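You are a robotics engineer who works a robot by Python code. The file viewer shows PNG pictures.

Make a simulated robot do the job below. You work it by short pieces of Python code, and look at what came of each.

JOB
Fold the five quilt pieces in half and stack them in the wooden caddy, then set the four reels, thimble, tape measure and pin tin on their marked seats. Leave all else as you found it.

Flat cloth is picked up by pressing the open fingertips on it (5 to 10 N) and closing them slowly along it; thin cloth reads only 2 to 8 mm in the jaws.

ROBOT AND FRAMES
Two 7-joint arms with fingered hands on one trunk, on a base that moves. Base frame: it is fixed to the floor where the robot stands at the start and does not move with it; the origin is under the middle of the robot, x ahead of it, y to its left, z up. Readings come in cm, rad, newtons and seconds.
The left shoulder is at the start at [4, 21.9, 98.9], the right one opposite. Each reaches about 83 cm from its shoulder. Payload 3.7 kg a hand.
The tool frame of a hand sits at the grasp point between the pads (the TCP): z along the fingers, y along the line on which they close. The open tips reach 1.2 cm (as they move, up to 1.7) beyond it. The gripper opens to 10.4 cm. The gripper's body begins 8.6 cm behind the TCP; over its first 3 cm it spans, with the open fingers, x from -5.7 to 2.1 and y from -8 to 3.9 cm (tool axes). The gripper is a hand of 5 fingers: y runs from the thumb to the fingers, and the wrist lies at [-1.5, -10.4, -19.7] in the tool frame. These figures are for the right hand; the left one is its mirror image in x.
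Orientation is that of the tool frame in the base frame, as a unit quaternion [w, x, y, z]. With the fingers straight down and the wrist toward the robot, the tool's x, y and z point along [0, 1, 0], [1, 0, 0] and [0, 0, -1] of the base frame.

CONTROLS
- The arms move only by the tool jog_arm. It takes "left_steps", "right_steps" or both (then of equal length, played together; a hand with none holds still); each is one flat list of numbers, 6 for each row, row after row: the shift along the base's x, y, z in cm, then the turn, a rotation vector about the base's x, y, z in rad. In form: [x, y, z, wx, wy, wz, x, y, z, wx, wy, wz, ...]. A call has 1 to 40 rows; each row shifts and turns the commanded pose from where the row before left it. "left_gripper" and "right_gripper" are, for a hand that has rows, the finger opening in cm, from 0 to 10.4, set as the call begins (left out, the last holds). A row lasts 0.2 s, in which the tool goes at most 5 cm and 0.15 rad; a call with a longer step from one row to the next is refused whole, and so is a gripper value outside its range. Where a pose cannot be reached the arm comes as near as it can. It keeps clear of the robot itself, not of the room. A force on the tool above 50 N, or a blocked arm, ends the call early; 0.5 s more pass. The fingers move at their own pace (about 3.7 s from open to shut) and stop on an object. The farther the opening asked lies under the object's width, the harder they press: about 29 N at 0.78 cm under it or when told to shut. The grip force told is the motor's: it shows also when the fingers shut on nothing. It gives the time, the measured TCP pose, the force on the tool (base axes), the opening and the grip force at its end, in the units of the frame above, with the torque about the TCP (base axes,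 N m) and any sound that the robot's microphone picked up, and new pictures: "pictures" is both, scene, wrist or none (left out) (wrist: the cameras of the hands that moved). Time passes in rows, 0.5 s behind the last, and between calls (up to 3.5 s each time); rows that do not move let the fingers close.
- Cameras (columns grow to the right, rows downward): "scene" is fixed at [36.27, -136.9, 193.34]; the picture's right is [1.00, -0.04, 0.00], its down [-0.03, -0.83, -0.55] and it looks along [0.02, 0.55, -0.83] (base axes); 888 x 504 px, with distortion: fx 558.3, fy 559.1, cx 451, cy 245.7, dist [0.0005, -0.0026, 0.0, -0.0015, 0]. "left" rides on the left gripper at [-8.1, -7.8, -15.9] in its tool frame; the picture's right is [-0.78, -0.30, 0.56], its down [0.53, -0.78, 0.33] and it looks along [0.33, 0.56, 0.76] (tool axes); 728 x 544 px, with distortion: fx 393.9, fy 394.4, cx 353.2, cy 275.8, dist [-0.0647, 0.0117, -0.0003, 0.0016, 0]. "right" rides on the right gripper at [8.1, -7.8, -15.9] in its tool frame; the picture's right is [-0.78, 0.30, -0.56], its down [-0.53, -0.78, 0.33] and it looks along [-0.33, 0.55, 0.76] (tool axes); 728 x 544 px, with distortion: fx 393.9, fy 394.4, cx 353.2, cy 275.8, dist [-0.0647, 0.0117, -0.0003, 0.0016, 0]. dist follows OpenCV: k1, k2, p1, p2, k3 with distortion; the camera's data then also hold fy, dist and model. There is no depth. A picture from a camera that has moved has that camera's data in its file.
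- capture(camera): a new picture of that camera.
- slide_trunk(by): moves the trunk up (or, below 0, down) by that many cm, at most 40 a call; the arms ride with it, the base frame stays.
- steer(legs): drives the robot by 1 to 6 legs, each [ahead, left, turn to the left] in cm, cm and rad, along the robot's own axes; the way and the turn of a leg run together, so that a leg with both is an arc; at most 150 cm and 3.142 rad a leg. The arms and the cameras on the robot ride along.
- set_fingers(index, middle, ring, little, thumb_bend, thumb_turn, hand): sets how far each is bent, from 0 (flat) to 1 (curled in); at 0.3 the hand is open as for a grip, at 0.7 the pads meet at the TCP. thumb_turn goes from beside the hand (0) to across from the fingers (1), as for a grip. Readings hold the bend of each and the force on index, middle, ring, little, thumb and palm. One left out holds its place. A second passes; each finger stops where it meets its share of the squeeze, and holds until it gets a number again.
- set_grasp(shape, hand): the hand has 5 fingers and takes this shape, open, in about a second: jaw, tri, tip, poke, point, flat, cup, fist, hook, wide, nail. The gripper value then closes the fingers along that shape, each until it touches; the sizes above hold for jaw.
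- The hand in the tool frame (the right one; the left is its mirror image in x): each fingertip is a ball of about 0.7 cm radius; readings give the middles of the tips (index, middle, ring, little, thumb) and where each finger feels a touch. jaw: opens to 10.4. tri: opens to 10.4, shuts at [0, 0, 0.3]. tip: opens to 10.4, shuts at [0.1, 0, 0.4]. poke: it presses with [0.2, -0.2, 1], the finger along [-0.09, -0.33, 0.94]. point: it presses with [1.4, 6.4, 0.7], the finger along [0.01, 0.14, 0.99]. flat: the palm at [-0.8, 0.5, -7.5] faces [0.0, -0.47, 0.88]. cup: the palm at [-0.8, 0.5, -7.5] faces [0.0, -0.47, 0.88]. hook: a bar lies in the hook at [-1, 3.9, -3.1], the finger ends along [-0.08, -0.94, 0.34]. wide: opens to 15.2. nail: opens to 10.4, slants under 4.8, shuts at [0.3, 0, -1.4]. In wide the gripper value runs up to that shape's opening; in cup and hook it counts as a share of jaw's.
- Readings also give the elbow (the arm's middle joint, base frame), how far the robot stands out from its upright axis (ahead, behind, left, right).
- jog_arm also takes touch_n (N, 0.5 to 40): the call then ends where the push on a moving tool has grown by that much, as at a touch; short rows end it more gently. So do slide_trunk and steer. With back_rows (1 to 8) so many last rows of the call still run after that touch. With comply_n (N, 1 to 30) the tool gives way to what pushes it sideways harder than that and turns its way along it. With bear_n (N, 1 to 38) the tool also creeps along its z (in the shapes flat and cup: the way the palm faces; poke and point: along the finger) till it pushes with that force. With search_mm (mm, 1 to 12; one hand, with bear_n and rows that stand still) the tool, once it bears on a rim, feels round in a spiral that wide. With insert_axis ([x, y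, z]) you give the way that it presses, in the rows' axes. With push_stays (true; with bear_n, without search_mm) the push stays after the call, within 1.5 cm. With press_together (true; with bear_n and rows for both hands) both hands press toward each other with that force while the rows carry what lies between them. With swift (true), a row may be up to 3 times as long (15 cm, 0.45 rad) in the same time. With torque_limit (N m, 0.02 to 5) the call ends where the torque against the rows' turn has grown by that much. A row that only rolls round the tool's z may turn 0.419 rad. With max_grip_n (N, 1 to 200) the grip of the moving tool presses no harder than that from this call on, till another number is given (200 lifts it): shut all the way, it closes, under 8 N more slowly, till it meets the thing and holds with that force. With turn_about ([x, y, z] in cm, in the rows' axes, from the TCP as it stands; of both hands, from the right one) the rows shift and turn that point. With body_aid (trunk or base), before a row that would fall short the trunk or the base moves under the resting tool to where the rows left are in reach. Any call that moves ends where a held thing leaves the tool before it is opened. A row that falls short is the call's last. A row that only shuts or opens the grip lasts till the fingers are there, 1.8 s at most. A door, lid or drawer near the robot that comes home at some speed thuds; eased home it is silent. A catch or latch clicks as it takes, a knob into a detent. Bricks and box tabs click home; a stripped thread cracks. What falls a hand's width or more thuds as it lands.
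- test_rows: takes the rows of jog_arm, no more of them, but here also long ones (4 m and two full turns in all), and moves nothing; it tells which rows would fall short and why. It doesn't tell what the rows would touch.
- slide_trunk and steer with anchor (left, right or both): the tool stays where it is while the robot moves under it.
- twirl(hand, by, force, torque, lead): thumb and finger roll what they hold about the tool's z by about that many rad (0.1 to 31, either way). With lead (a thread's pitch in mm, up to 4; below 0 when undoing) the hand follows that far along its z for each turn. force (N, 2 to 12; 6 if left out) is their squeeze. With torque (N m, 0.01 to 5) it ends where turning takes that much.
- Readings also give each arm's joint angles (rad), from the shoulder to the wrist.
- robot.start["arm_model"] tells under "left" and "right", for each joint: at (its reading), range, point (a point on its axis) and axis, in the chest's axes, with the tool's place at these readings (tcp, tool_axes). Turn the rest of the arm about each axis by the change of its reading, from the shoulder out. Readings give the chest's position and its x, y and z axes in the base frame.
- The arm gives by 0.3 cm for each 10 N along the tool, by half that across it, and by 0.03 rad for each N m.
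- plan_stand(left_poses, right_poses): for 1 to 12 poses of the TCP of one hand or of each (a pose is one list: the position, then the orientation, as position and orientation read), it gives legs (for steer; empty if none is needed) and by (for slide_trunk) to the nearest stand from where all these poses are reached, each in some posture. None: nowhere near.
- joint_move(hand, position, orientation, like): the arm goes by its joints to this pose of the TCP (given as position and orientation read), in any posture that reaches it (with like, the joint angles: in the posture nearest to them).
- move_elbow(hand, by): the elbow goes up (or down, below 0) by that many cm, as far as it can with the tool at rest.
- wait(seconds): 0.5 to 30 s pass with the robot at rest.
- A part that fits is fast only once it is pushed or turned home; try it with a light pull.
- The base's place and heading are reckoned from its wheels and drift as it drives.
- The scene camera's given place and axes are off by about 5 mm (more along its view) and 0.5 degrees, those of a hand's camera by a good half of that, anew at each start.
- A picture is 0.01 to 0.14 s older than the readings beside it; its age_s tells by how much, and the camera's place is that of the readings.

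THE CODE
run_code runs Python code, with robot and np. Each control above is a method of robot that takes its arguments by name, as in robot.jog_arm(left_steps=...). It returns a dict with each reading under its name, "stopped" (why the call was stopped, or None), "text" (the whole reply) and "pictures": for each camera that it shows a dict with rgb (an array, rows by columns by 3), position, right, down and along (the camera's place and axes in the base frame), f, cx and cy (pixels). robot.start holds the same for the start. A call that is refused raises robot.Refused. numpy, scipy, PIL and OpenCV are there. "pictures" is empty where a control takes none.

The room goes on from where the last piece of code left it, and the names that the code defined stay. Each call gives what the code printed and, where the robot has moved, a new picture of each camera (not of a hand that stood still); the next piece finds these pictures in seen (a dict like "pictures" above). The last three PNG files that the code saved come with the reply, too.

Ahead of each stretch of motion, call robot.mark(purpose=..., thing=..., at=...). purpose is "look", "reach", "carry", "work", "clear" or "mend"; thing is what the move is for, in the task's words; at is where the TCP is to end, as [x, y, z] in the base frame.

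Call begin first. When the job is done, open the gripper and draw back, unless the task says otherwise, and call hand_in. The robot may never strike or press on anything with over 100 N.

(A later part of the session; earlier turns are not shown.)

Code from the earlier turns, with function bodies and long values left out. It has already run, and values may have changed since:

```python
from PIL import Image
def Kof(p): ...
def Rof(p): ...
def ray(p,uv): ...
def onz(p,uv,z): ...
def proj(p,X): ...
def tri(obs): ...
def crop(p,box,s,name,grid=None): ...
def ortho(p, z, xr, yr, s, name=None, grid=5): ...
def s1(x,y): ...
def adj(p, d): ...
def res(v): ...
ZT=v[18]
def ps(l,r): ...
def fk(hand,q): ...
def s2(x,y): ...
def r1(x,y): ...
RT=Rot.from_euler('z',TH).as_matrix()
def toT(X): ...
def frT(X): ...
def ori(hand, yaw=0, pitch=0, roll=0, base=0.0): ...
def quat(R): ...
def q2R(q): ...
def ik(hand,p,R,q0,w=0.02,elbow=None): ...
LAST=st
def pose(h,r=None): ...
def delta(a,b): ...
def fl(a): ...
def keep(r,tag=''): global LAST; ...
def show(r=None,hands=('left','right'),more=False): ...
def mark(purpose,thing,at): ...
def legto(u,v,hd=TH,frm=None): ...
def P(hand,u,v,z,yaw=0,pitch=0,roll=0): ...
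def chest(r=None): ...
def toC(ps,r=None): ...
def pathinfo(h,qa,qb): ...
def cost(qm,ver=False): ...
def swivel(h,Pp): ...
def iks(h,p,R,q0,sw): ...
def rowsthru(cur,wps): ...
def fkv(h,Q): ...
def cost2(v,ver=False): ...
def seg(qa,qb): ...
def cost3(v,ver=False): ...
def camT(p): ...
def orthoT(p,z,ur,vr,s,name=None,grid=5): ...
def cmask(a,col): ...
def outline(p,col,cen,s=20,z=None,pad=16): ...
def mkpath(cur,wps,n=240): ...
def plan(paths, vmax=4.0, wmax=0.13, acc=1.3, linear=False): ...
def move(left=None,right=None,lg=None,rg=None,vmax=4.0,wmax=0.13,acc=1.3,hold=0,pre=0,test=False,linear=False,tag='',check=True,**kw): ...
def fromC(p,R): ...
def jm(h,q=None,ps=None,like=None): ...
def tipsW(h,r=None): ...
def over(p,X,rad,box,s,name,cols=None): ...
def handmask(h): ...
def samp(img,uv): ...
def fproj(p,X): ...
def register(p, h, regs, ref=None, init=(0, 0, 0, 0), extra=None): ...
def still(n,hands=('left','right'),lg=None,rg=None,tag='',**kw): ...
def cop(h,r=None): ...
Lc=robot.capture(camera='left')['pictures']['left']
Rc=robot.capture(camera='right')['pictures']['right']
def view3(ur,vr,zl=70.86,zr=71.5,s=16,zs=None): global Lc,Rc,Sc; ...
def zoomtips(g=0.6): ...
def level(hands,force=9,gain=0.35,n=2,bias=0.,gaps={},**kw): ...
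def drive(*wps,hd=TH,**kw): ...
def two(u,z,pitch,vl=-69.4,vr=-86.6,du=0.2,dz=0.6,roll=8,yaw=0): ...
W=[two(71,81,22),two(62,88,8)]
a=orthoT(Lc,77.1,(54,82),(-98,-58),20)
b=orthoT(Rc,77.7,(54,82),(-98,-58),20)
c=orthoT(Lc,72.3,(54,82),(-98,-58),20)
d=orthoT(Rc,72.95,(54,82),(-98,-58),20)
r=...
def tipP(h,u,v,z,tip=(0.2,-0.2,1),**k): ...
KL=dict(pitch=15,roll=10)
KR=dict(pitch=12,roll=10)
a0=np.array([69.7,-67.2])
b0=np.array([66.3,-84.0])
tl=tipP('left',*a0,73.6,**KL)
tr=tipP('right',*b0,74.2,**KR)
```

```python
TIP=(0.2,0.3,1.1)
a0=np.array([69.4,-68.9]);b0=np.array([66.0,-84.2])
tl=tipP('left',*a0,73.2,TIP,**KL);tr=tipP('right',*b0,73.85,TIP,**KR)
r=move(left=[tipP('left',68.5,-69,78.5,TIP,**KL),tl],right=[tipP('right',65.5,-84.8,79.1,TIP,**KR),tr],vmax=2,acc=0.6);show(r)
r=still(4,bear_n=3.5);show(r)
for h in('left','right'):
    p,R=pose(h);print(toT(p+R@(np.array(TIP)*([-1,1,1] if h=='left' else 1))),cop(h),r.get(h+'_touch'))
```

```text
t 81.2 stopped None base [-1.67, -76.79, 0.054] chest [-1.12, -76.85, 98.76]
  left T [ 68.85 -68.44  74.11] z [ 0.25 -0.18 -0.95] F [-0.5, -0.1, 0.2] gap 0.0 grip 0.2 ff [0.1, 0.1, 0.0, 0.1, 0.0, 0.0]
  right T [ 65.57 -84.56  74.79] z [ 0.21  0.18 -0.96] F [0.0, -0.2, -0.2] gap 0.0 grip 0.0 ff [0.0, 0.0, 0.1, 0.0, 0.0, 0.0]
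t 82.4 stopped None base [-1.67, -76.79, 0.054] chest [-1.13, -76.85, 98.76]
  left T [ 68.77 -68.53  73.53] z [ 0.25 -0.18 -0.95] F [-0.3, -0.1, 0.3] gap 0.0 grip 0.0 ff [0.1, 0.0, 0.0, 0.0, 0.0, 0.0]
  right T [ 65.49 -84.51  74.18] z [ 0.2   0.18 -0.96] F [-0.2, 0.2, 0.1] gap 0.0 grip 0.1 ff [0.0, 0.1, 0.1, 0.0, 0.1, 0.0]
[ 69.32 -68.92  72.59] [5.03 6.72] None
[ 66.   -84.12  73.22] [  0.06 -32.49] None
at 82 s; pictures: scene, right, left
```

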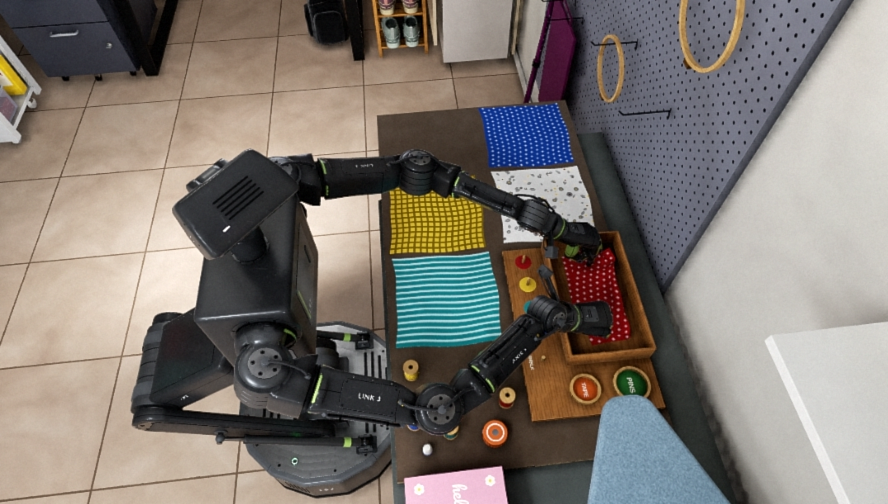

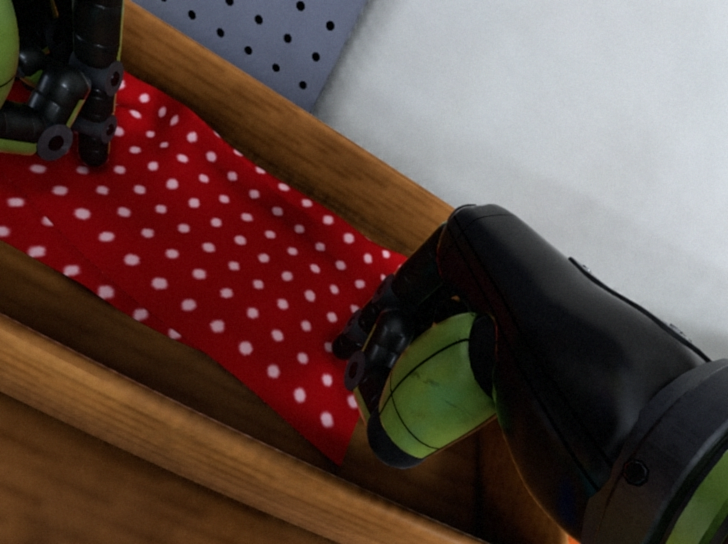

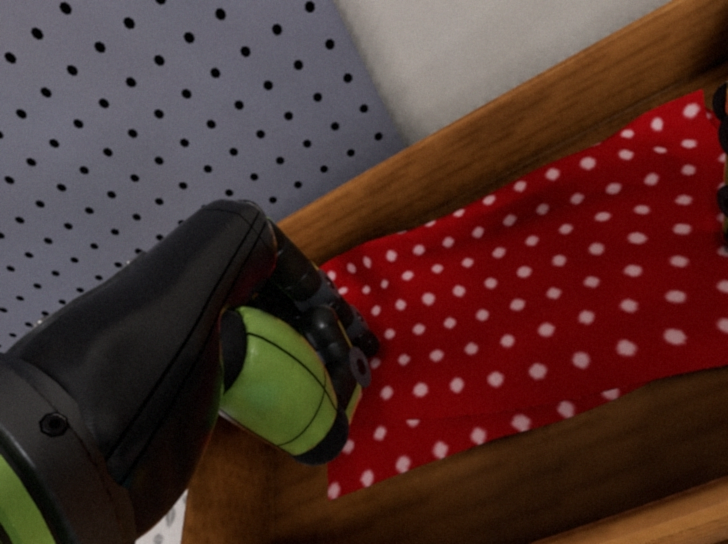

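```python
def rigid2(A,B):
    A=np.array(A,float);B=np.array(B,float);ca,cb=A.mean(0),B.mean(0);a=A-ca;b=B-cb
    th=np.arctan2((a[:,0]*b[:,1]-a[:,1]*b[:,0]).sum(),(a*b).sum());R=np.array([[np.cos(th),-np.sin(th)],[np.sin(th),np.cos(th)]]);return th,R,cb-R@ca
th,R2d,t2=rigid2([(67.4,-61.3),(60.5,-85.5)],[(63.2,-65.1),(64.5,-89.9)]);piv=np.linalg.solve(np.eye(2)-R2d,t2);print(np.degrees(th),piv)
def arc(p,f): a=th*f;return piv+np.array([[np.cos(a),-np.sin(a)],[np.sin(a),np.cos(a)]])@(p-piv)
def dragrows(p,fs,pre):
    X=np.array([frT(list(arc(p,f))+[0]) for f in fs]);return fl(np.vstack([np.zeros((pre,6)),np.c_[np.diff(X,axis=0),np.zeros((len(fs)-1,3))]]))
fs=np.linspace(0,0.5,7)
mark('work','red quilt piece',frT(list(arc(b0,1))+[74]))
r=keep(robot.jog_arm(left_steps=dragrows(a0,fs,4),right_steps=dragrows(b0,fs,4),bear_n=4));show(r)
view3((54,82),(-98,-58),72.3,72.95,14,72.4)
```

```text
18.914782328673994 [ 76.21 -75.75]
t 84.9 stopped None base [-1.68, -76.79, 0.054] chest [-1.27, -76.85, 98.76]
  left T [ 67.71 -69.72  73.48] z [ 0.25 -0.17 -0.95] F [0.7, 0.2, 3.7] gap 0.0 grip 0.0 ff [0.0, 0.1, 0.1, 0.0, 0.0, 0.0]
  right T [ 66.94 -85.92  74.1 ] z [ 0.21  0.18 -0.96] F [-1.6, 0.3, 4.7] gap 0.0 grip 0.1 ff [0.0, 0.1, 0.0, 0.0, 0.0, 0.0]
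at 85 s; pictures: scene, right, left, o1.png
```

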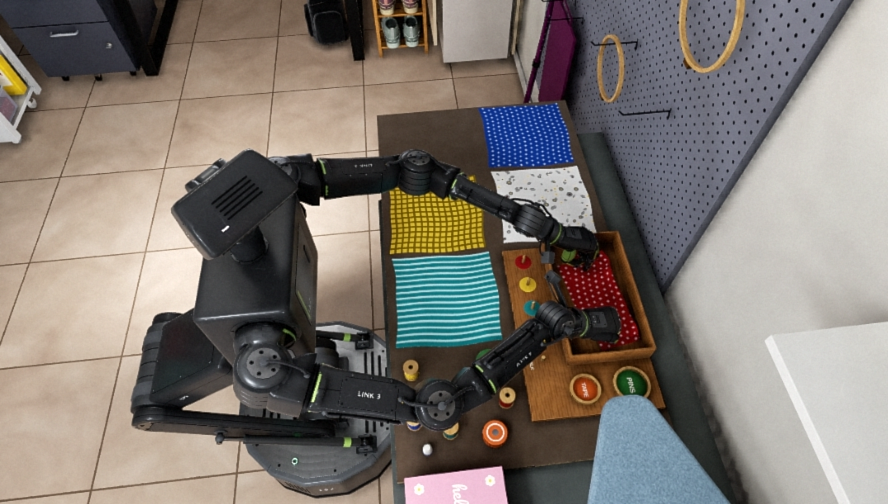

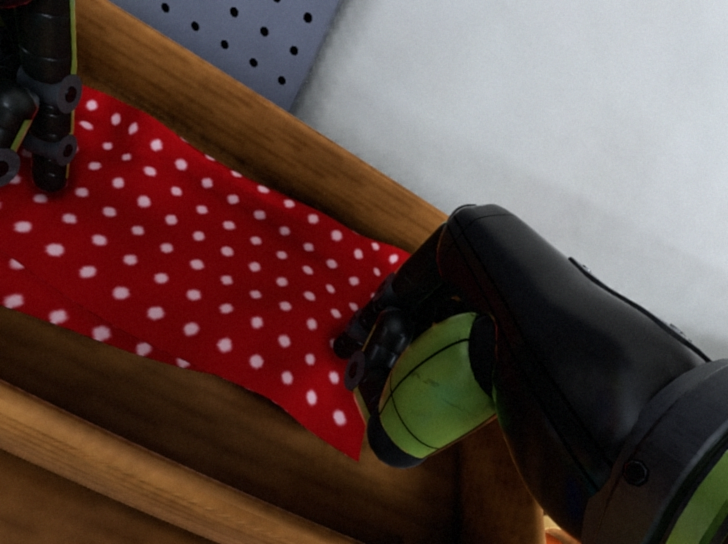

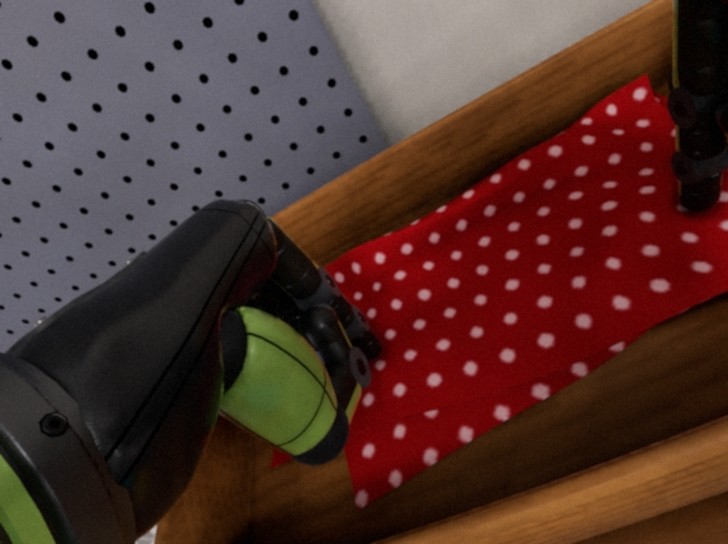

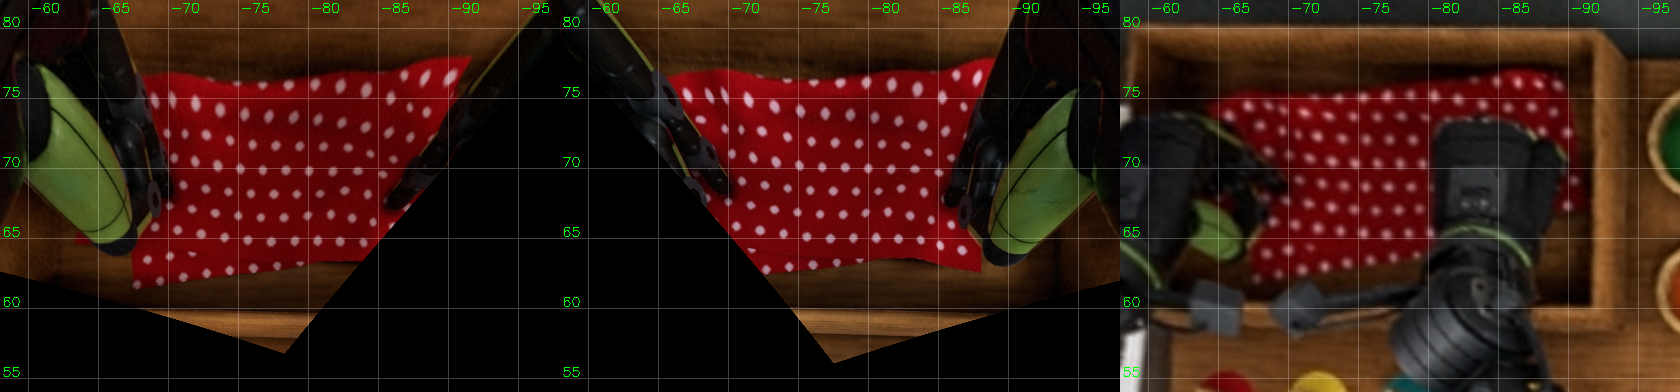

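```python
KT=dict(pitch=10,yaw=20,roll=0);TT=(0,-4.55,0.3)
tl=tipP('left',62.6,-68.4,81,TT,**KT);tr=tipP('right',63.5,-87.0,81.6,TT,**KT)
mark('mend','red quilt piece',tr[0])
pl,Rl=pose('left');pr,Rr=pose('right')
r=move(left=[(pl+[0,0,3.5],Rl),tl],right=[(pr+[0,0,3.5],Rr),tr],vmax=2.5,acc=0.9);show(r)
for h in('left','right'): r=keep(robot.set_grasp(shape='jaw',hand=h))
show(r,more=True)
view3((54,82),(-98,-58),72.3,72.95,14,72.4)
```

```text
t 86.9 stopped None base [-1.68, -76.79, 0.054] chest [-1.13, -76.84, 98.73]
  left T [ 66.69 -70.04  81.84] z [ 0.16 -0.06 -0.99] F [0.0, -0.2, 0.3] gap 0.0 grip 0.1 ff [0.1, 0.0, 0.0, 0.1, 0.0, 0.1]
  right T [ 67.67 -85.63  82.35] z [ 0.16  0.06 -0.99] F [-0.3, 0.0, -0.7] gap 0.0 grip 0.1 ff [0.0, 0.1, 0.1, 0.0, 0.0, 0.1]
t 89.0 stopped None base [-1.67, -76.79, 0.054] chest [-1.12, -76.83, 98.73]
  left T [ 66.75 -70.02  81.8 ] z [ 0.15 -0.07 -0.99] F [-0.1, -0.2, 0.2] gap 10.26 grip 0.0 ff [0.1, 0.0, 0.0, 0.1, 0.0, 0.0]
     q [1.494, 0.241, -1.332, 0.824, 1.155, -0.887, 0.298] elbow [32.2, -47.3, 96.9] tips [[-0.59, 5.47, 0.4], [1.16, 5.91, 0.45], [2.81, 5.97, -0.08], [4.3, 5.68, -1.87], [-0.04, -6.02, 0.2]]
  right T [ 67.67 -85.57  82.34] z [ 0.16  0.06 -0.99] F [-0.1, 0.0, -0.4] gap 9.44 grip 0.2 ff [0.0, 0.0, 0.0, 0.0, 0.0, 0.0]
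     q [1.447, 0.157, -1.093, 0.681, 1.051, -0.941, 0.106] elbow [35.4, -100.01, 95.8] tips [[0.4, 5.38, 0.35], [-1.17, 5.26, 0.47], [-2.69, 4.93, 0.25], [-4.36, 4.96, -1.49], [-0.03, -5.62, 0.22]]
at 91 s; pictures: scene, right, left, o1.png
```

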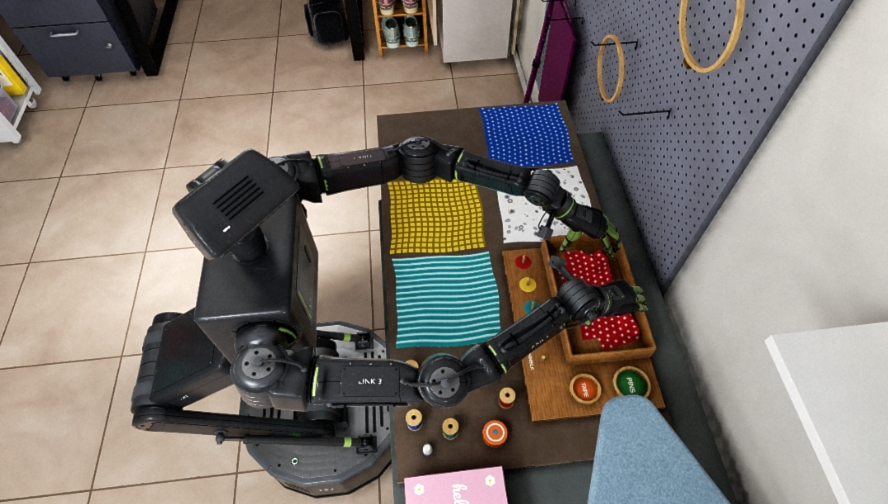

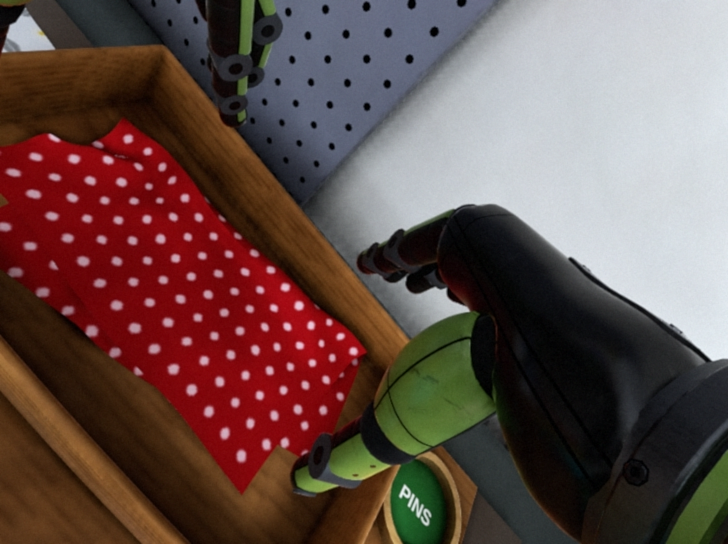

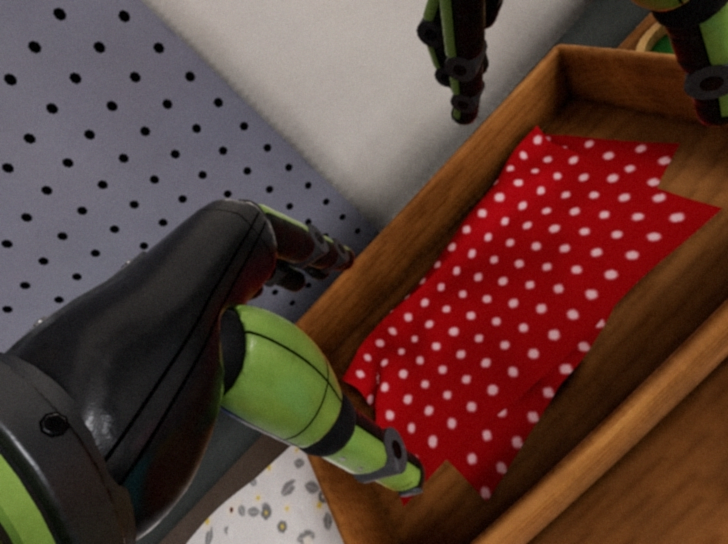

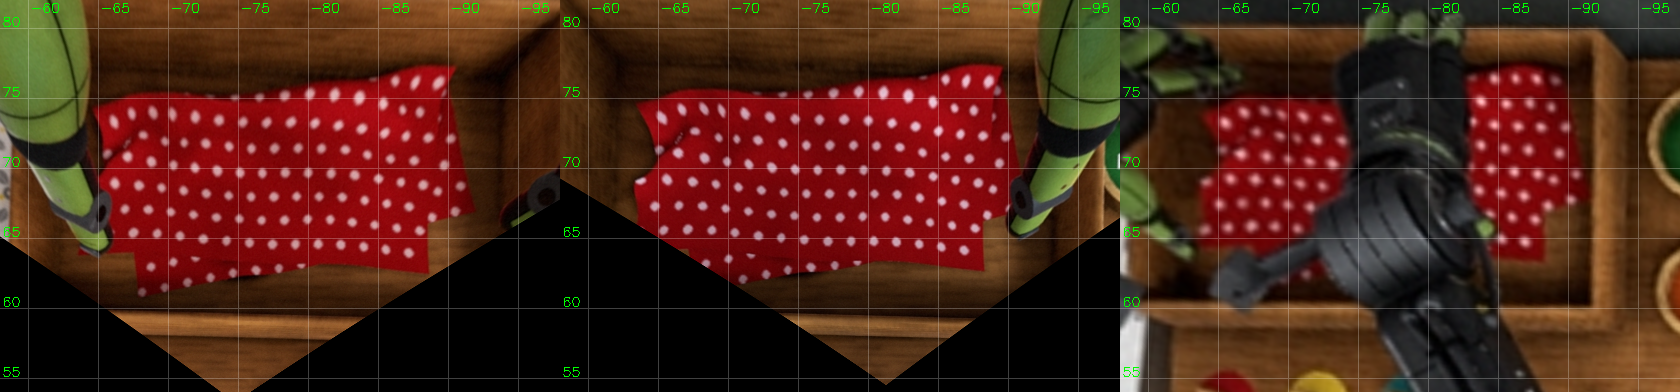

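```python
KT=dict(pitch=13,yaw=20,roll=0)
a0=np.array([62.1,-68.8]);b0=np.array([63.65,-87.05]);a1=np.array([63.3,-66.8]);b1=np.array([63.0,-89.0])
tl=tipP('left',*a0,73.65,TT,**KT);tr=tipP('right',*b0,74.3,TT,**KT)
mark('mend','red quilt piece',tr[0])
r=move(left=[tl],right=[tr],lg=7.5,rg=7.5,vmax=1.5,acc=0.5,pre=2);show(r)
def thumbT(h): return toT(tipsW(h)[4])
r=still(6,bear_n=4);show(r);print(thumbT('left'),thumbT('right'))
def linrows(d,n,pre=0,post=0): return fl(np.vstack([np.zeros((pre,6)),np.tile(np.r_[frT(list(d)+[0]*(3-len(d)))/n,0,0,0],(n,1)),np.zeros((post,6))]))
mark('work','red quilt piece',tr[0]+frT(list(b1-b0)+[0]))
r=keep(robot.jog_arm(left_steps=linrows((a1-a0)*0.6,6,1),right_steps=linrows((b1-b0)*0.6,6,1),bear_n=4));show(r);print(thumbT('left'),thumbT('right'))
view3((54,82),(-98,-58),72.3,72.95,14,72.4)
```

```text
t 94.9 stopped None base [-1.67, -76.79, 0.054] chest [-1.13, -76.83, 98.72]
  left T [ 66.26 -70.2   74.96] z [ 0.21 -0.07 -0.97] F [-0.1, -0.2, 0.0] gap 7.45 grip 0.0 ff [0.0, 0.0, 0.1, 0.1, 0.1, 0.1]
  right T [ 67.73 -85.58  75.68] z [ 0.21  0.07 -0.97] F [-0.3, 0.6, 0.0] gap 7.72 grip 0.1 ff [0.0, 0.1, 0.0, 0.0, 0.1, 0.0]
t 96.6 stopped None base [-1.68, -76.79, 0.054] chest [-1.23, -76.83, 98.74]
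  left T [ 66.33 -70.34  74.68] z [ 0.21 -0.07 -0.98] F [-0.5, -0.4, 3.7] gap 7.41 grip 0.1 ff [0.0, 0.0, 0.1, 0.1, 3.0, 0.0]
  right T [ 67.83 -85.54  75.21] z [ 0.21  0.07 -0.98] F [-0.4, -0.2, 2.8] gap 7.29 grip 0.0 ff [0.0, 0.0, 0.1, 0.0, 0.3, 0.0]
[ 62.25 -68.87  73.37] [ 63.69 -87.05  74.05]
t 98.5 stopped None base [-1.67, -76.79, 0.054] chest [-1.24, -76.84, 98.74]
  left T [ 67.03 -69.23  74.7 ] z [ 0.21 -0.07 -0.97] F [-0.8, -1.4, 3.8] gap 7.45 grip 0.1 ff [0.0, 0.0, 0.0, 0.0, 2.7, 0.1]
  right T [ 67.51 -86.62  75.24] z [ 0.21  0.07 -0.97] F [0.2, 1.1, 3.5] gap 7.41 grip 0.0 ff [0.1, 0.0, 0.0, 0.0, 0.5, 0.0]
[ 62.96 -67.73  73.44] [ 63.38 -88.12  74.06]
at 98 s; pictures: scene, right, left, o1.png
```

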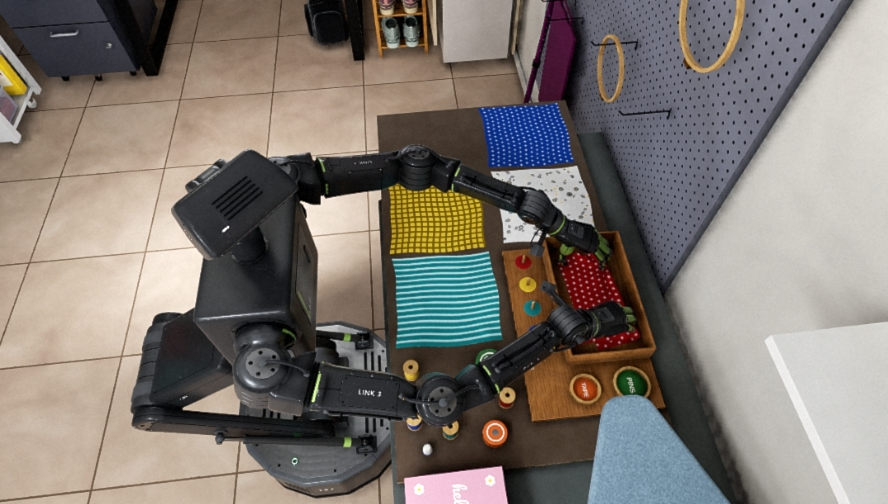

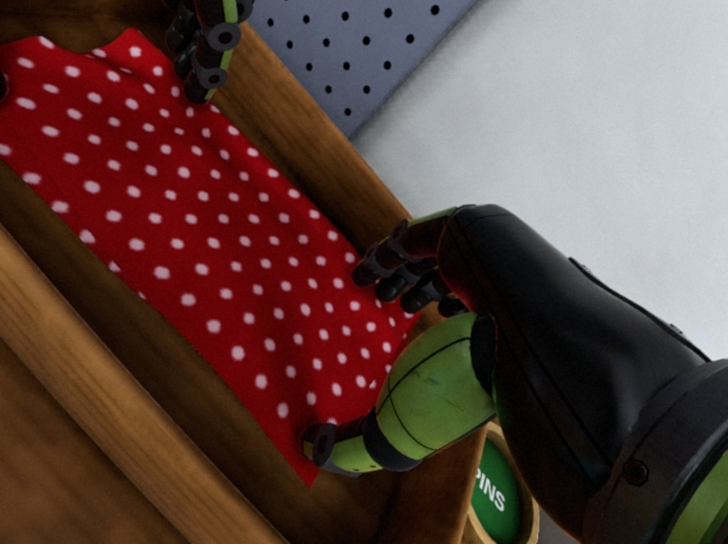

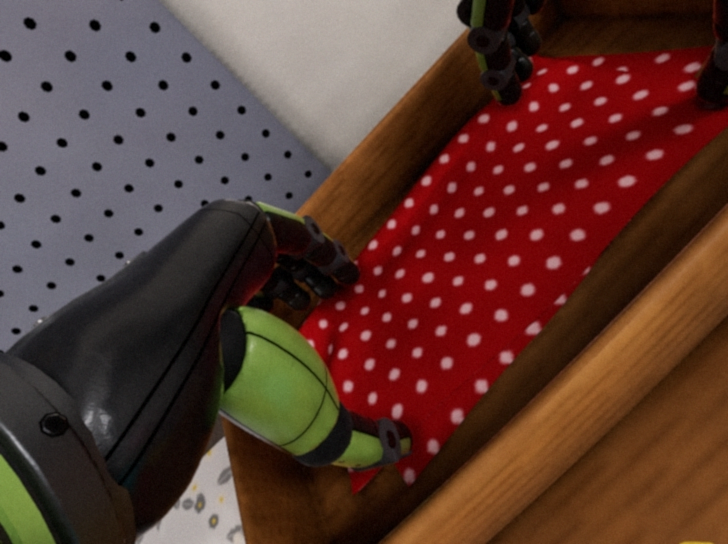

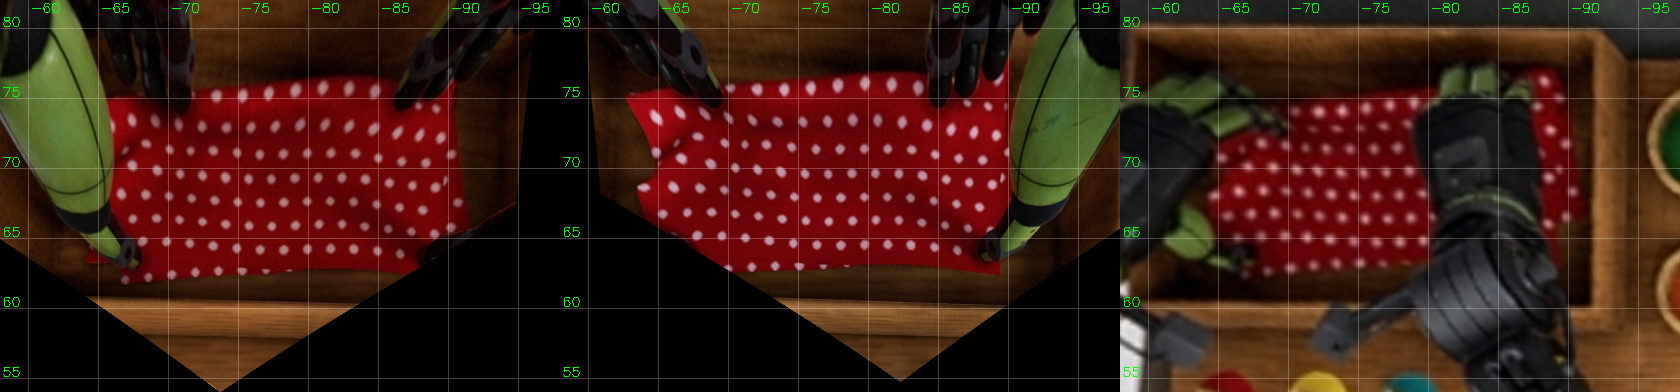

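```python
r=keep(robot.jog_arm(left_steps=linrows([0.2,1.1],6,1),right_steps=linrows([-0.3,-1.0],6,1),bear_n=4));show(r);print(thumbT('left'),thumbT('right'))
pl,Rl=pose('left');pr,Rr=pose('right')
mark('clear','red quilt piece',pr+[0,0,10])
r=move(left=[(pl+[0,0,4],Rl),(pl+frT([-3,-1,10]),Rl)],right=[(pr+[0,0,4],Rr),(pr+frT([-3,1,10]),Rr)],vmax=2.5,acc=0.8);show(r)
view3((54,82),(-98,-58),72.3,72.95,14,72.4)
```

```text
t 100.4 stopped None base [-1.67, -76.79, 0.054] chest [-1.29, -76.85, 98.72]
  left T [ 67.23 -68.13  74.74] z [ 0.21 -0.07 -0.97] F [-0.2, -2.3, 6.3] gap 7.76 grip 0.1 ff [0.0, 0.1, 0.0, 0.0, 4.1, 0.0]
  right T [ 67.16 -87.54  75.28] z [ 0.21  0.07 -0.98] F [0.2, 2.2, 5.6] gap 7.53 grip 0.1 ff [0.1, 0.0, 0.0, 0.1, 1.8, 0.0]
[ 63.17 -66.64  73.29] [ 63.09 -89.01  74.  ]
STOPPED stopped in row 4 (left hand): the held thing left the tool; the commanded pose is now the measured one
t 102.1 stopped stopped in row 4 (left hand): the held thing left the tool; the commanded pose is now the measured one base [-1.67, -76.79, 0.054] chest [-1.17, -76.84, 98.75]
  left T [ 67.06 -67.96  79.3 ] z [ 0.22 -0.07 -0.97] F [-0.3, -0.5, 0.3] gap 7.18 grip 0.1 ff [0.1, 0.0, 0.0, 0.0, 0.0, 0.0]
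  right T [ 66.92 -87.64  79.92] z [ 0.21  0.07 -0.97] F [0.0, 0.1, -0.1] gap 7.53 grip 0.0 ff [0.0, 0.1, 0.0, 0.0, 0.0, 0.0]
at 102 s; pictures: scene, right, left, o1.png
```

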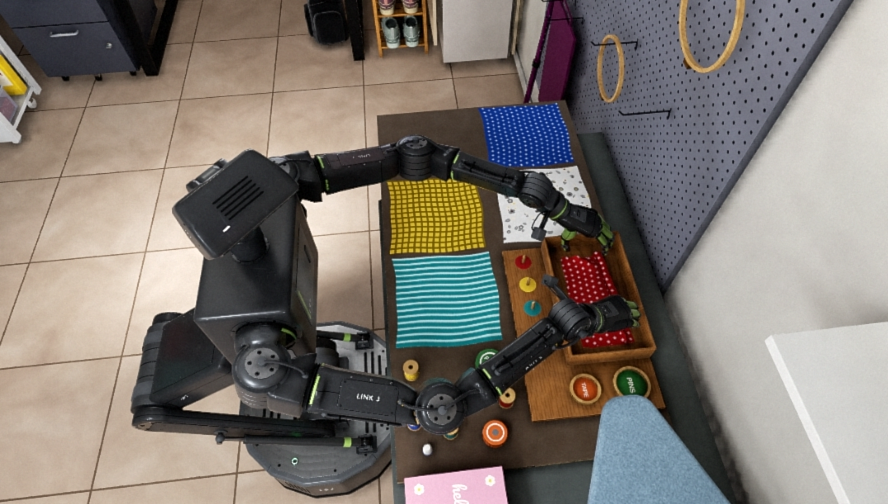

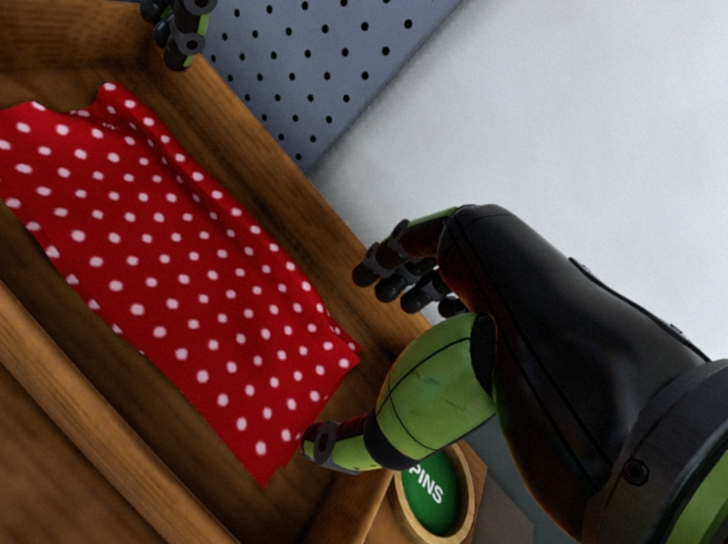

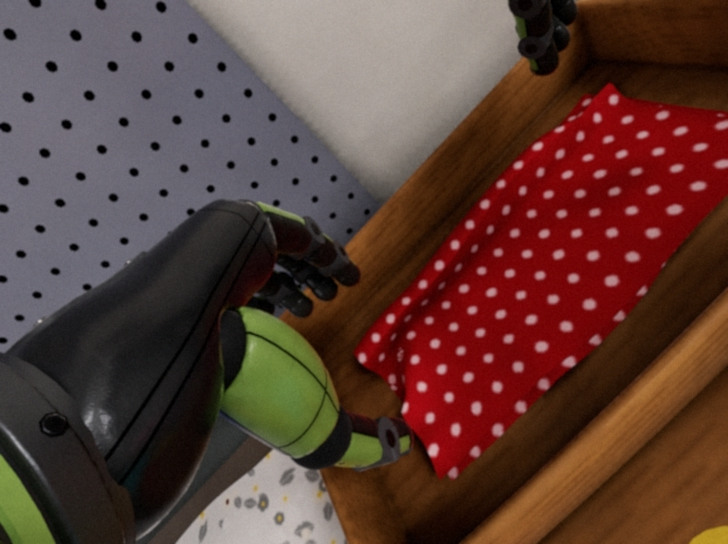

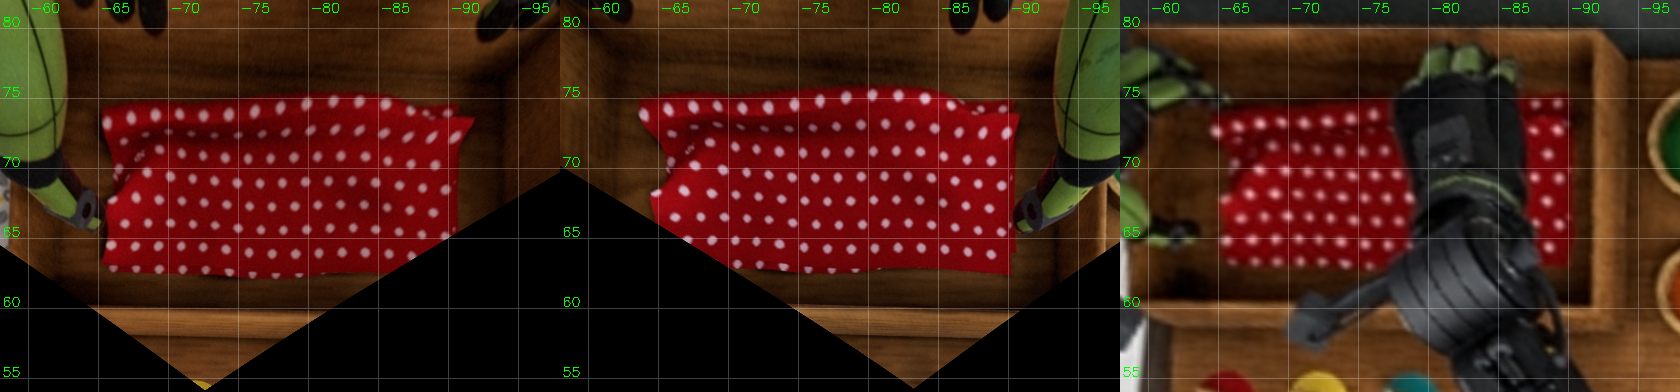

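```python
KP=dict(roll=6,yaw=3,pitch=0.7)
tl=P('left',42,-64,81,**KP);tr=P('right',41.6,-82,81.6,**KP)
mark('reach','teal quilt piece',tr[0])
r=move(left=[P('left',61,-67,84,roll=3,yaw=15,pitch=9),P('left',50,-65,84,roll=5,yaw=8,pitch=4),tl],right=[P('right',61,-86,84.6,roll=3,yaw=15,pitch=9),P('right',50,-83.5,84.6,roll=5,yaw=8,pitch=4),tr],lg=4.4,rg=4.4,vmax=3.5,acc=1);show(r,more=True)
view3((18,62),(-100,-52),70.86,71.5,12)
gL=register(Lc,'left',[(19,47.5,-86,-40,ZT)],init=(-0.7,0.2,0,0));gR=register(Rc,'right',[(19,47.5,-86,-40,ZT)],init=(-0.7,0.2,0.6,0))
print(gL([45.5,-64,ZT]),gR([45.05,-82,ZT]))
```

```text
t 105.5 stopped None base [-1.67, -76.79, 0.054] chest [-1.27, -76.79, 98.74]
  left T [ 41.99 -63.93  81.01] z [ 0.01 -0.1  -0.99] F [-0.2, 0.1, 0.2] gap 4.41 grip 0.1 ff [0.0, 0.0, 0.2, 0.0, 0.1, 0.1]
     q [1.428, 0.829, -1.34, 2.08, 0.963, -1.4, 1.244] elbow [22.81, -31.39, 96.0] tips [[-0.56, 2.88, 0.41], [1.07, 2.88, 0.42], [2.74, 3.0, 0.01], [4.26, 3.21, -1.22], [0.0, -2.83, 0.28]]
  right T [ 41.69 -81.99  81.48] z [ 0.01  0.1  -0.99] F [0.0, 0.4, -0.2] gap 4.37 grip 0.0 ff [0.0, 0.1, 0.1, 0.0, 0.0, 0.0]
     q [1.23, 0.49, -1.098, 1.99, 0.792, -1.663, 1.204] elbow [31.9, -110.31, 89.99] tips [[0.64, 2.92, 0.35], [-1.15, 2.91, 0.4], [-2.73, 2.88, 0.07], [-4.27, 3.29, -1.16], [-0.01, -3.04, 0.29]]
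left n 4569 mid [ 40.5  -66.42  70.92] shift [-0.58  0.27  0.21] turn -0.0190 rms 0.18
right n 3466 mid [ 40.28 -74.59  70.92] shift [-0.45  0.19  0.65] turn -0.0171 rms 0.16
[ 44.97 -63.82  71.12] [ 44.47 -81.89  71.57]
at 105 s; pictures: scene, right, left, o1.png
```

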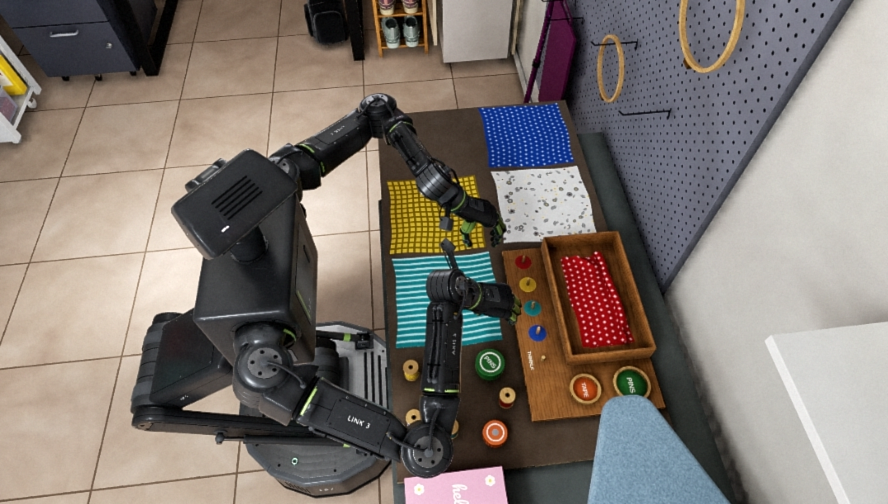

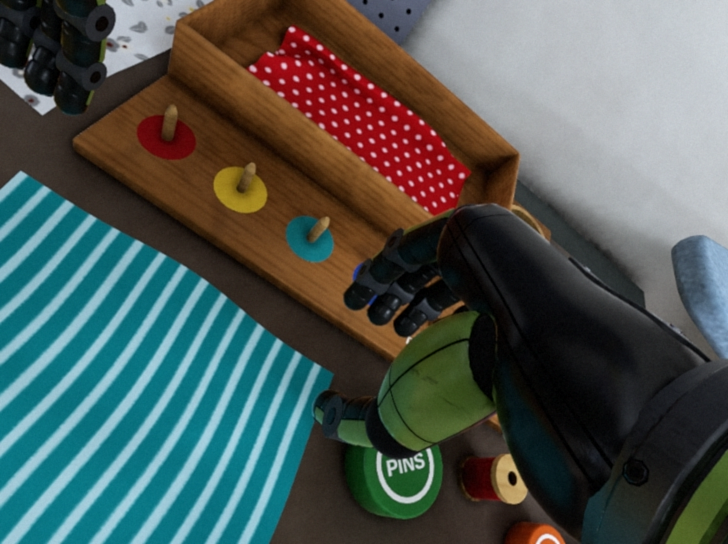

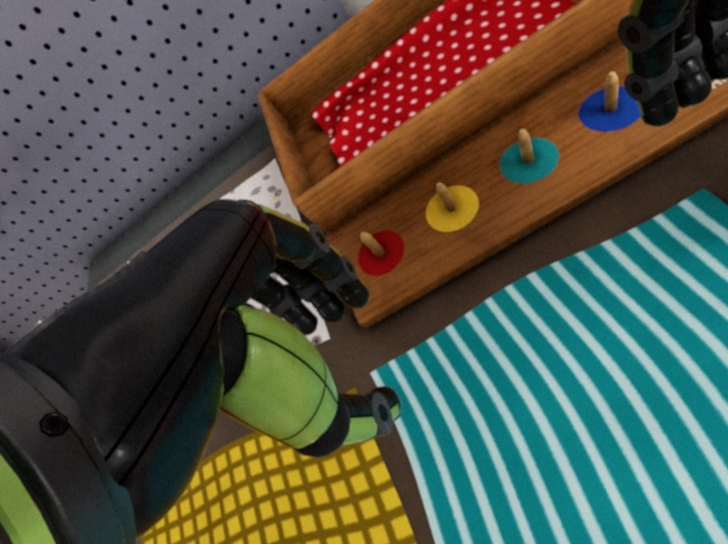

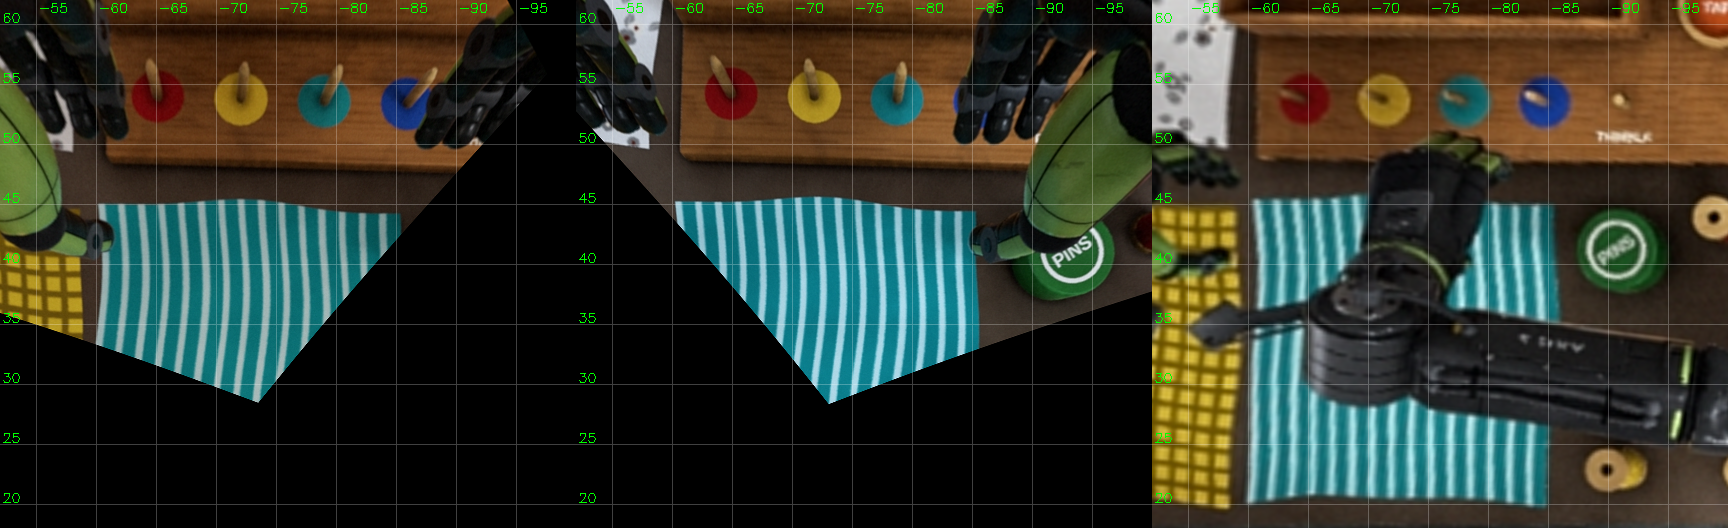

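```python
tl=P('left',41.45,-63.9,72.7,**KP);tr=P('right',40.95,-81.4,73.15,**KP)
mark('reach','teal quilt piece',tr[0])
r=move(left=[tl],right=[tr],vmax=2,acc=0.6,check=False)
mark('work','teal quilt piece',tr[0]-[0,0,.4])
def rep(hands=('left','right')):
    r=LAST
    for h in hands:
        tp=np.array(r[h+'_fingertips']);p,R=pose(h)
        print(h,'T',toT(p),'gap',r[h+'_finger_gap'],'grip',r[h+'_finger_force'],'pitch %.1f'%np.degrees((RT.T@R[:,2])[0]),'F',r[h+'_contact_force'],'cop',cop(h) if r[h+'_contact_force'][2]>1.5 else '-','idx',tp[0],'mid',tp[1],'th',tp[4],'ff',r[h+'_finger forces'])
r=still(5,bear_n=9,max_grip_n=12);rep()
```

```text
left T [ 41.41 -64.03  72.3 ] gap 4.29 grip 0.1 pitch 0.6 F [0.4, 0.7, 9.9] cop [-1.72  0.75] idx [-0.56  2.88  0.41] mid [1.07 2.88 0.42] th [-0.04 -2.97  0.34] ff [0.1, 0.9, 0.0, 0.1, 0.0, 0.0]
right T [ 40.94 -81.33  72.77] gap 4.41 grip 0.0 pitch 0.6 F [-0.6, -1.0, 10.7] cop [-0.67 -1.15] idx [0.64 2.92 0.35] mid [-1.1   2.79  0.3 ] th [-0.01 -3.04  0.29] ff [0.0, 0.1, 0.0, 0.0, 0.3, 0.0]
at 109 s; pictures: scene, right, left
```

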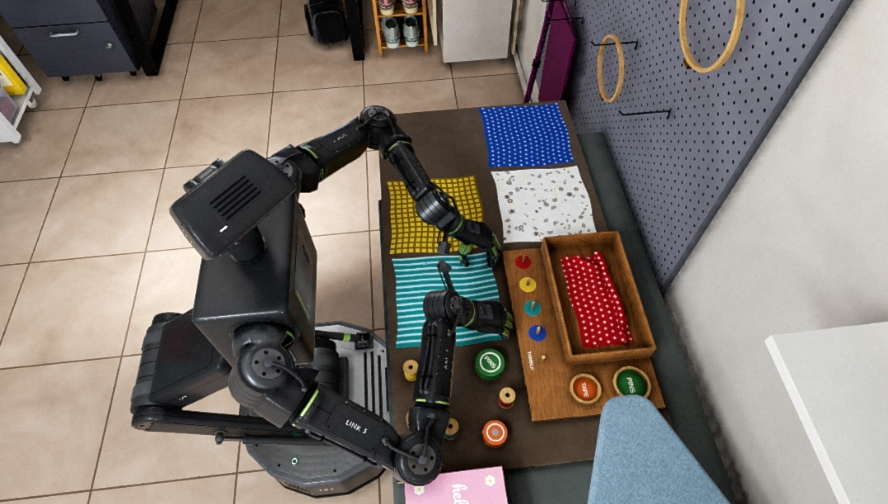

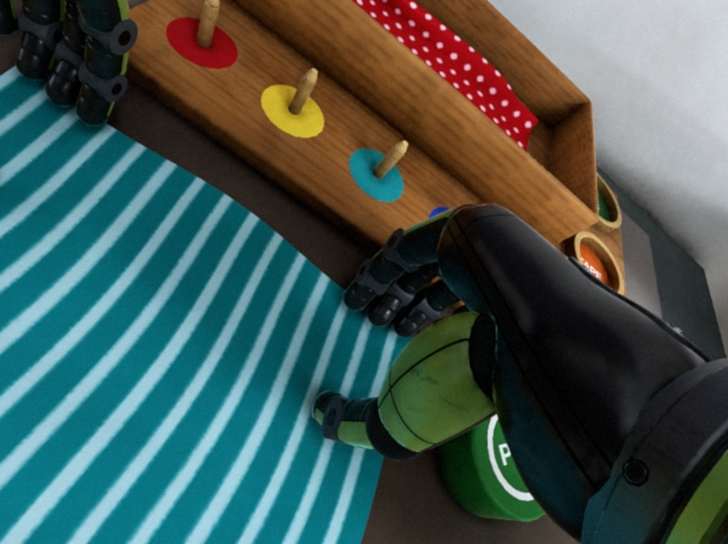

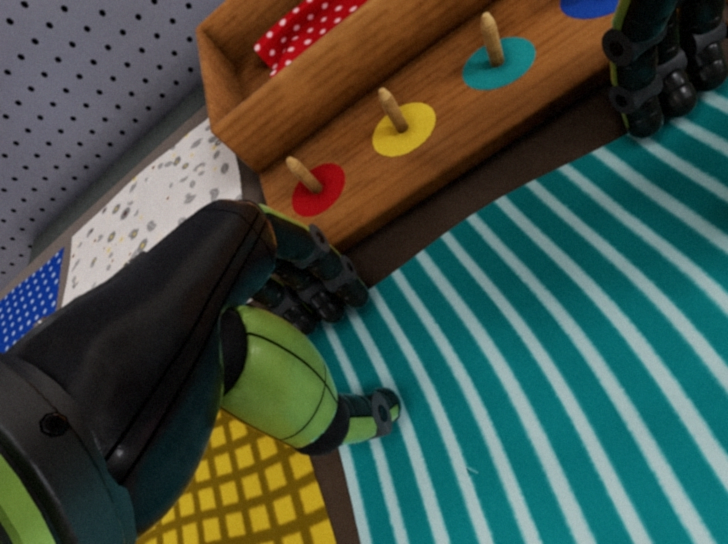

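```python
def closerows(n=10,pit=0.4,dn=0.04,m=7):
    rows=np.zeros((n,6));rows[:m,3:]=frT([0,-np.radians(pit),0]);rows[:m,2]=-dn;return fl(rows)
r=keep(robot.jog_arm(left_steps=closerows(),right_steps=closerows(),left_gripper=0,right_gripper=0,bear_n=9,max_grip_n=12));print(r['stopped']);rep()
view3((18,52),(-92,-55),70.86,71.5,14);zoomtips()
```

```text
None
left T [ 41.28 -63.98  72.27] gap 0.0 grip 12.2 pitch 3.0 F [-2.7, -0.4, 6.2] cop [-1.86  0.54] idx [-0.66 -0.38  0.17] mid [ 1.13 -0.13  0.27] th [-0.09 -1.62  0.36] ff [0.0, 0.0, 0.0, 0.0, 0.0, 0.0]
right T [ 40.9  -81.19  72.71] gap 0.08 grip 12.1 pitch 3.3 F [-1.2, 0.2, 5.1] cop [-0.74 -0.58] idx [ 0.63 -0.12  0.27] mid [-1.13 -0.07  0.22] th [ 0.12 -1.23  0.18] ff [0.0, 0.0, 0.0, 0.1, 0.1, 0.0]
at 112 s; pictures: scene, right, left, o1.png, t.png
```

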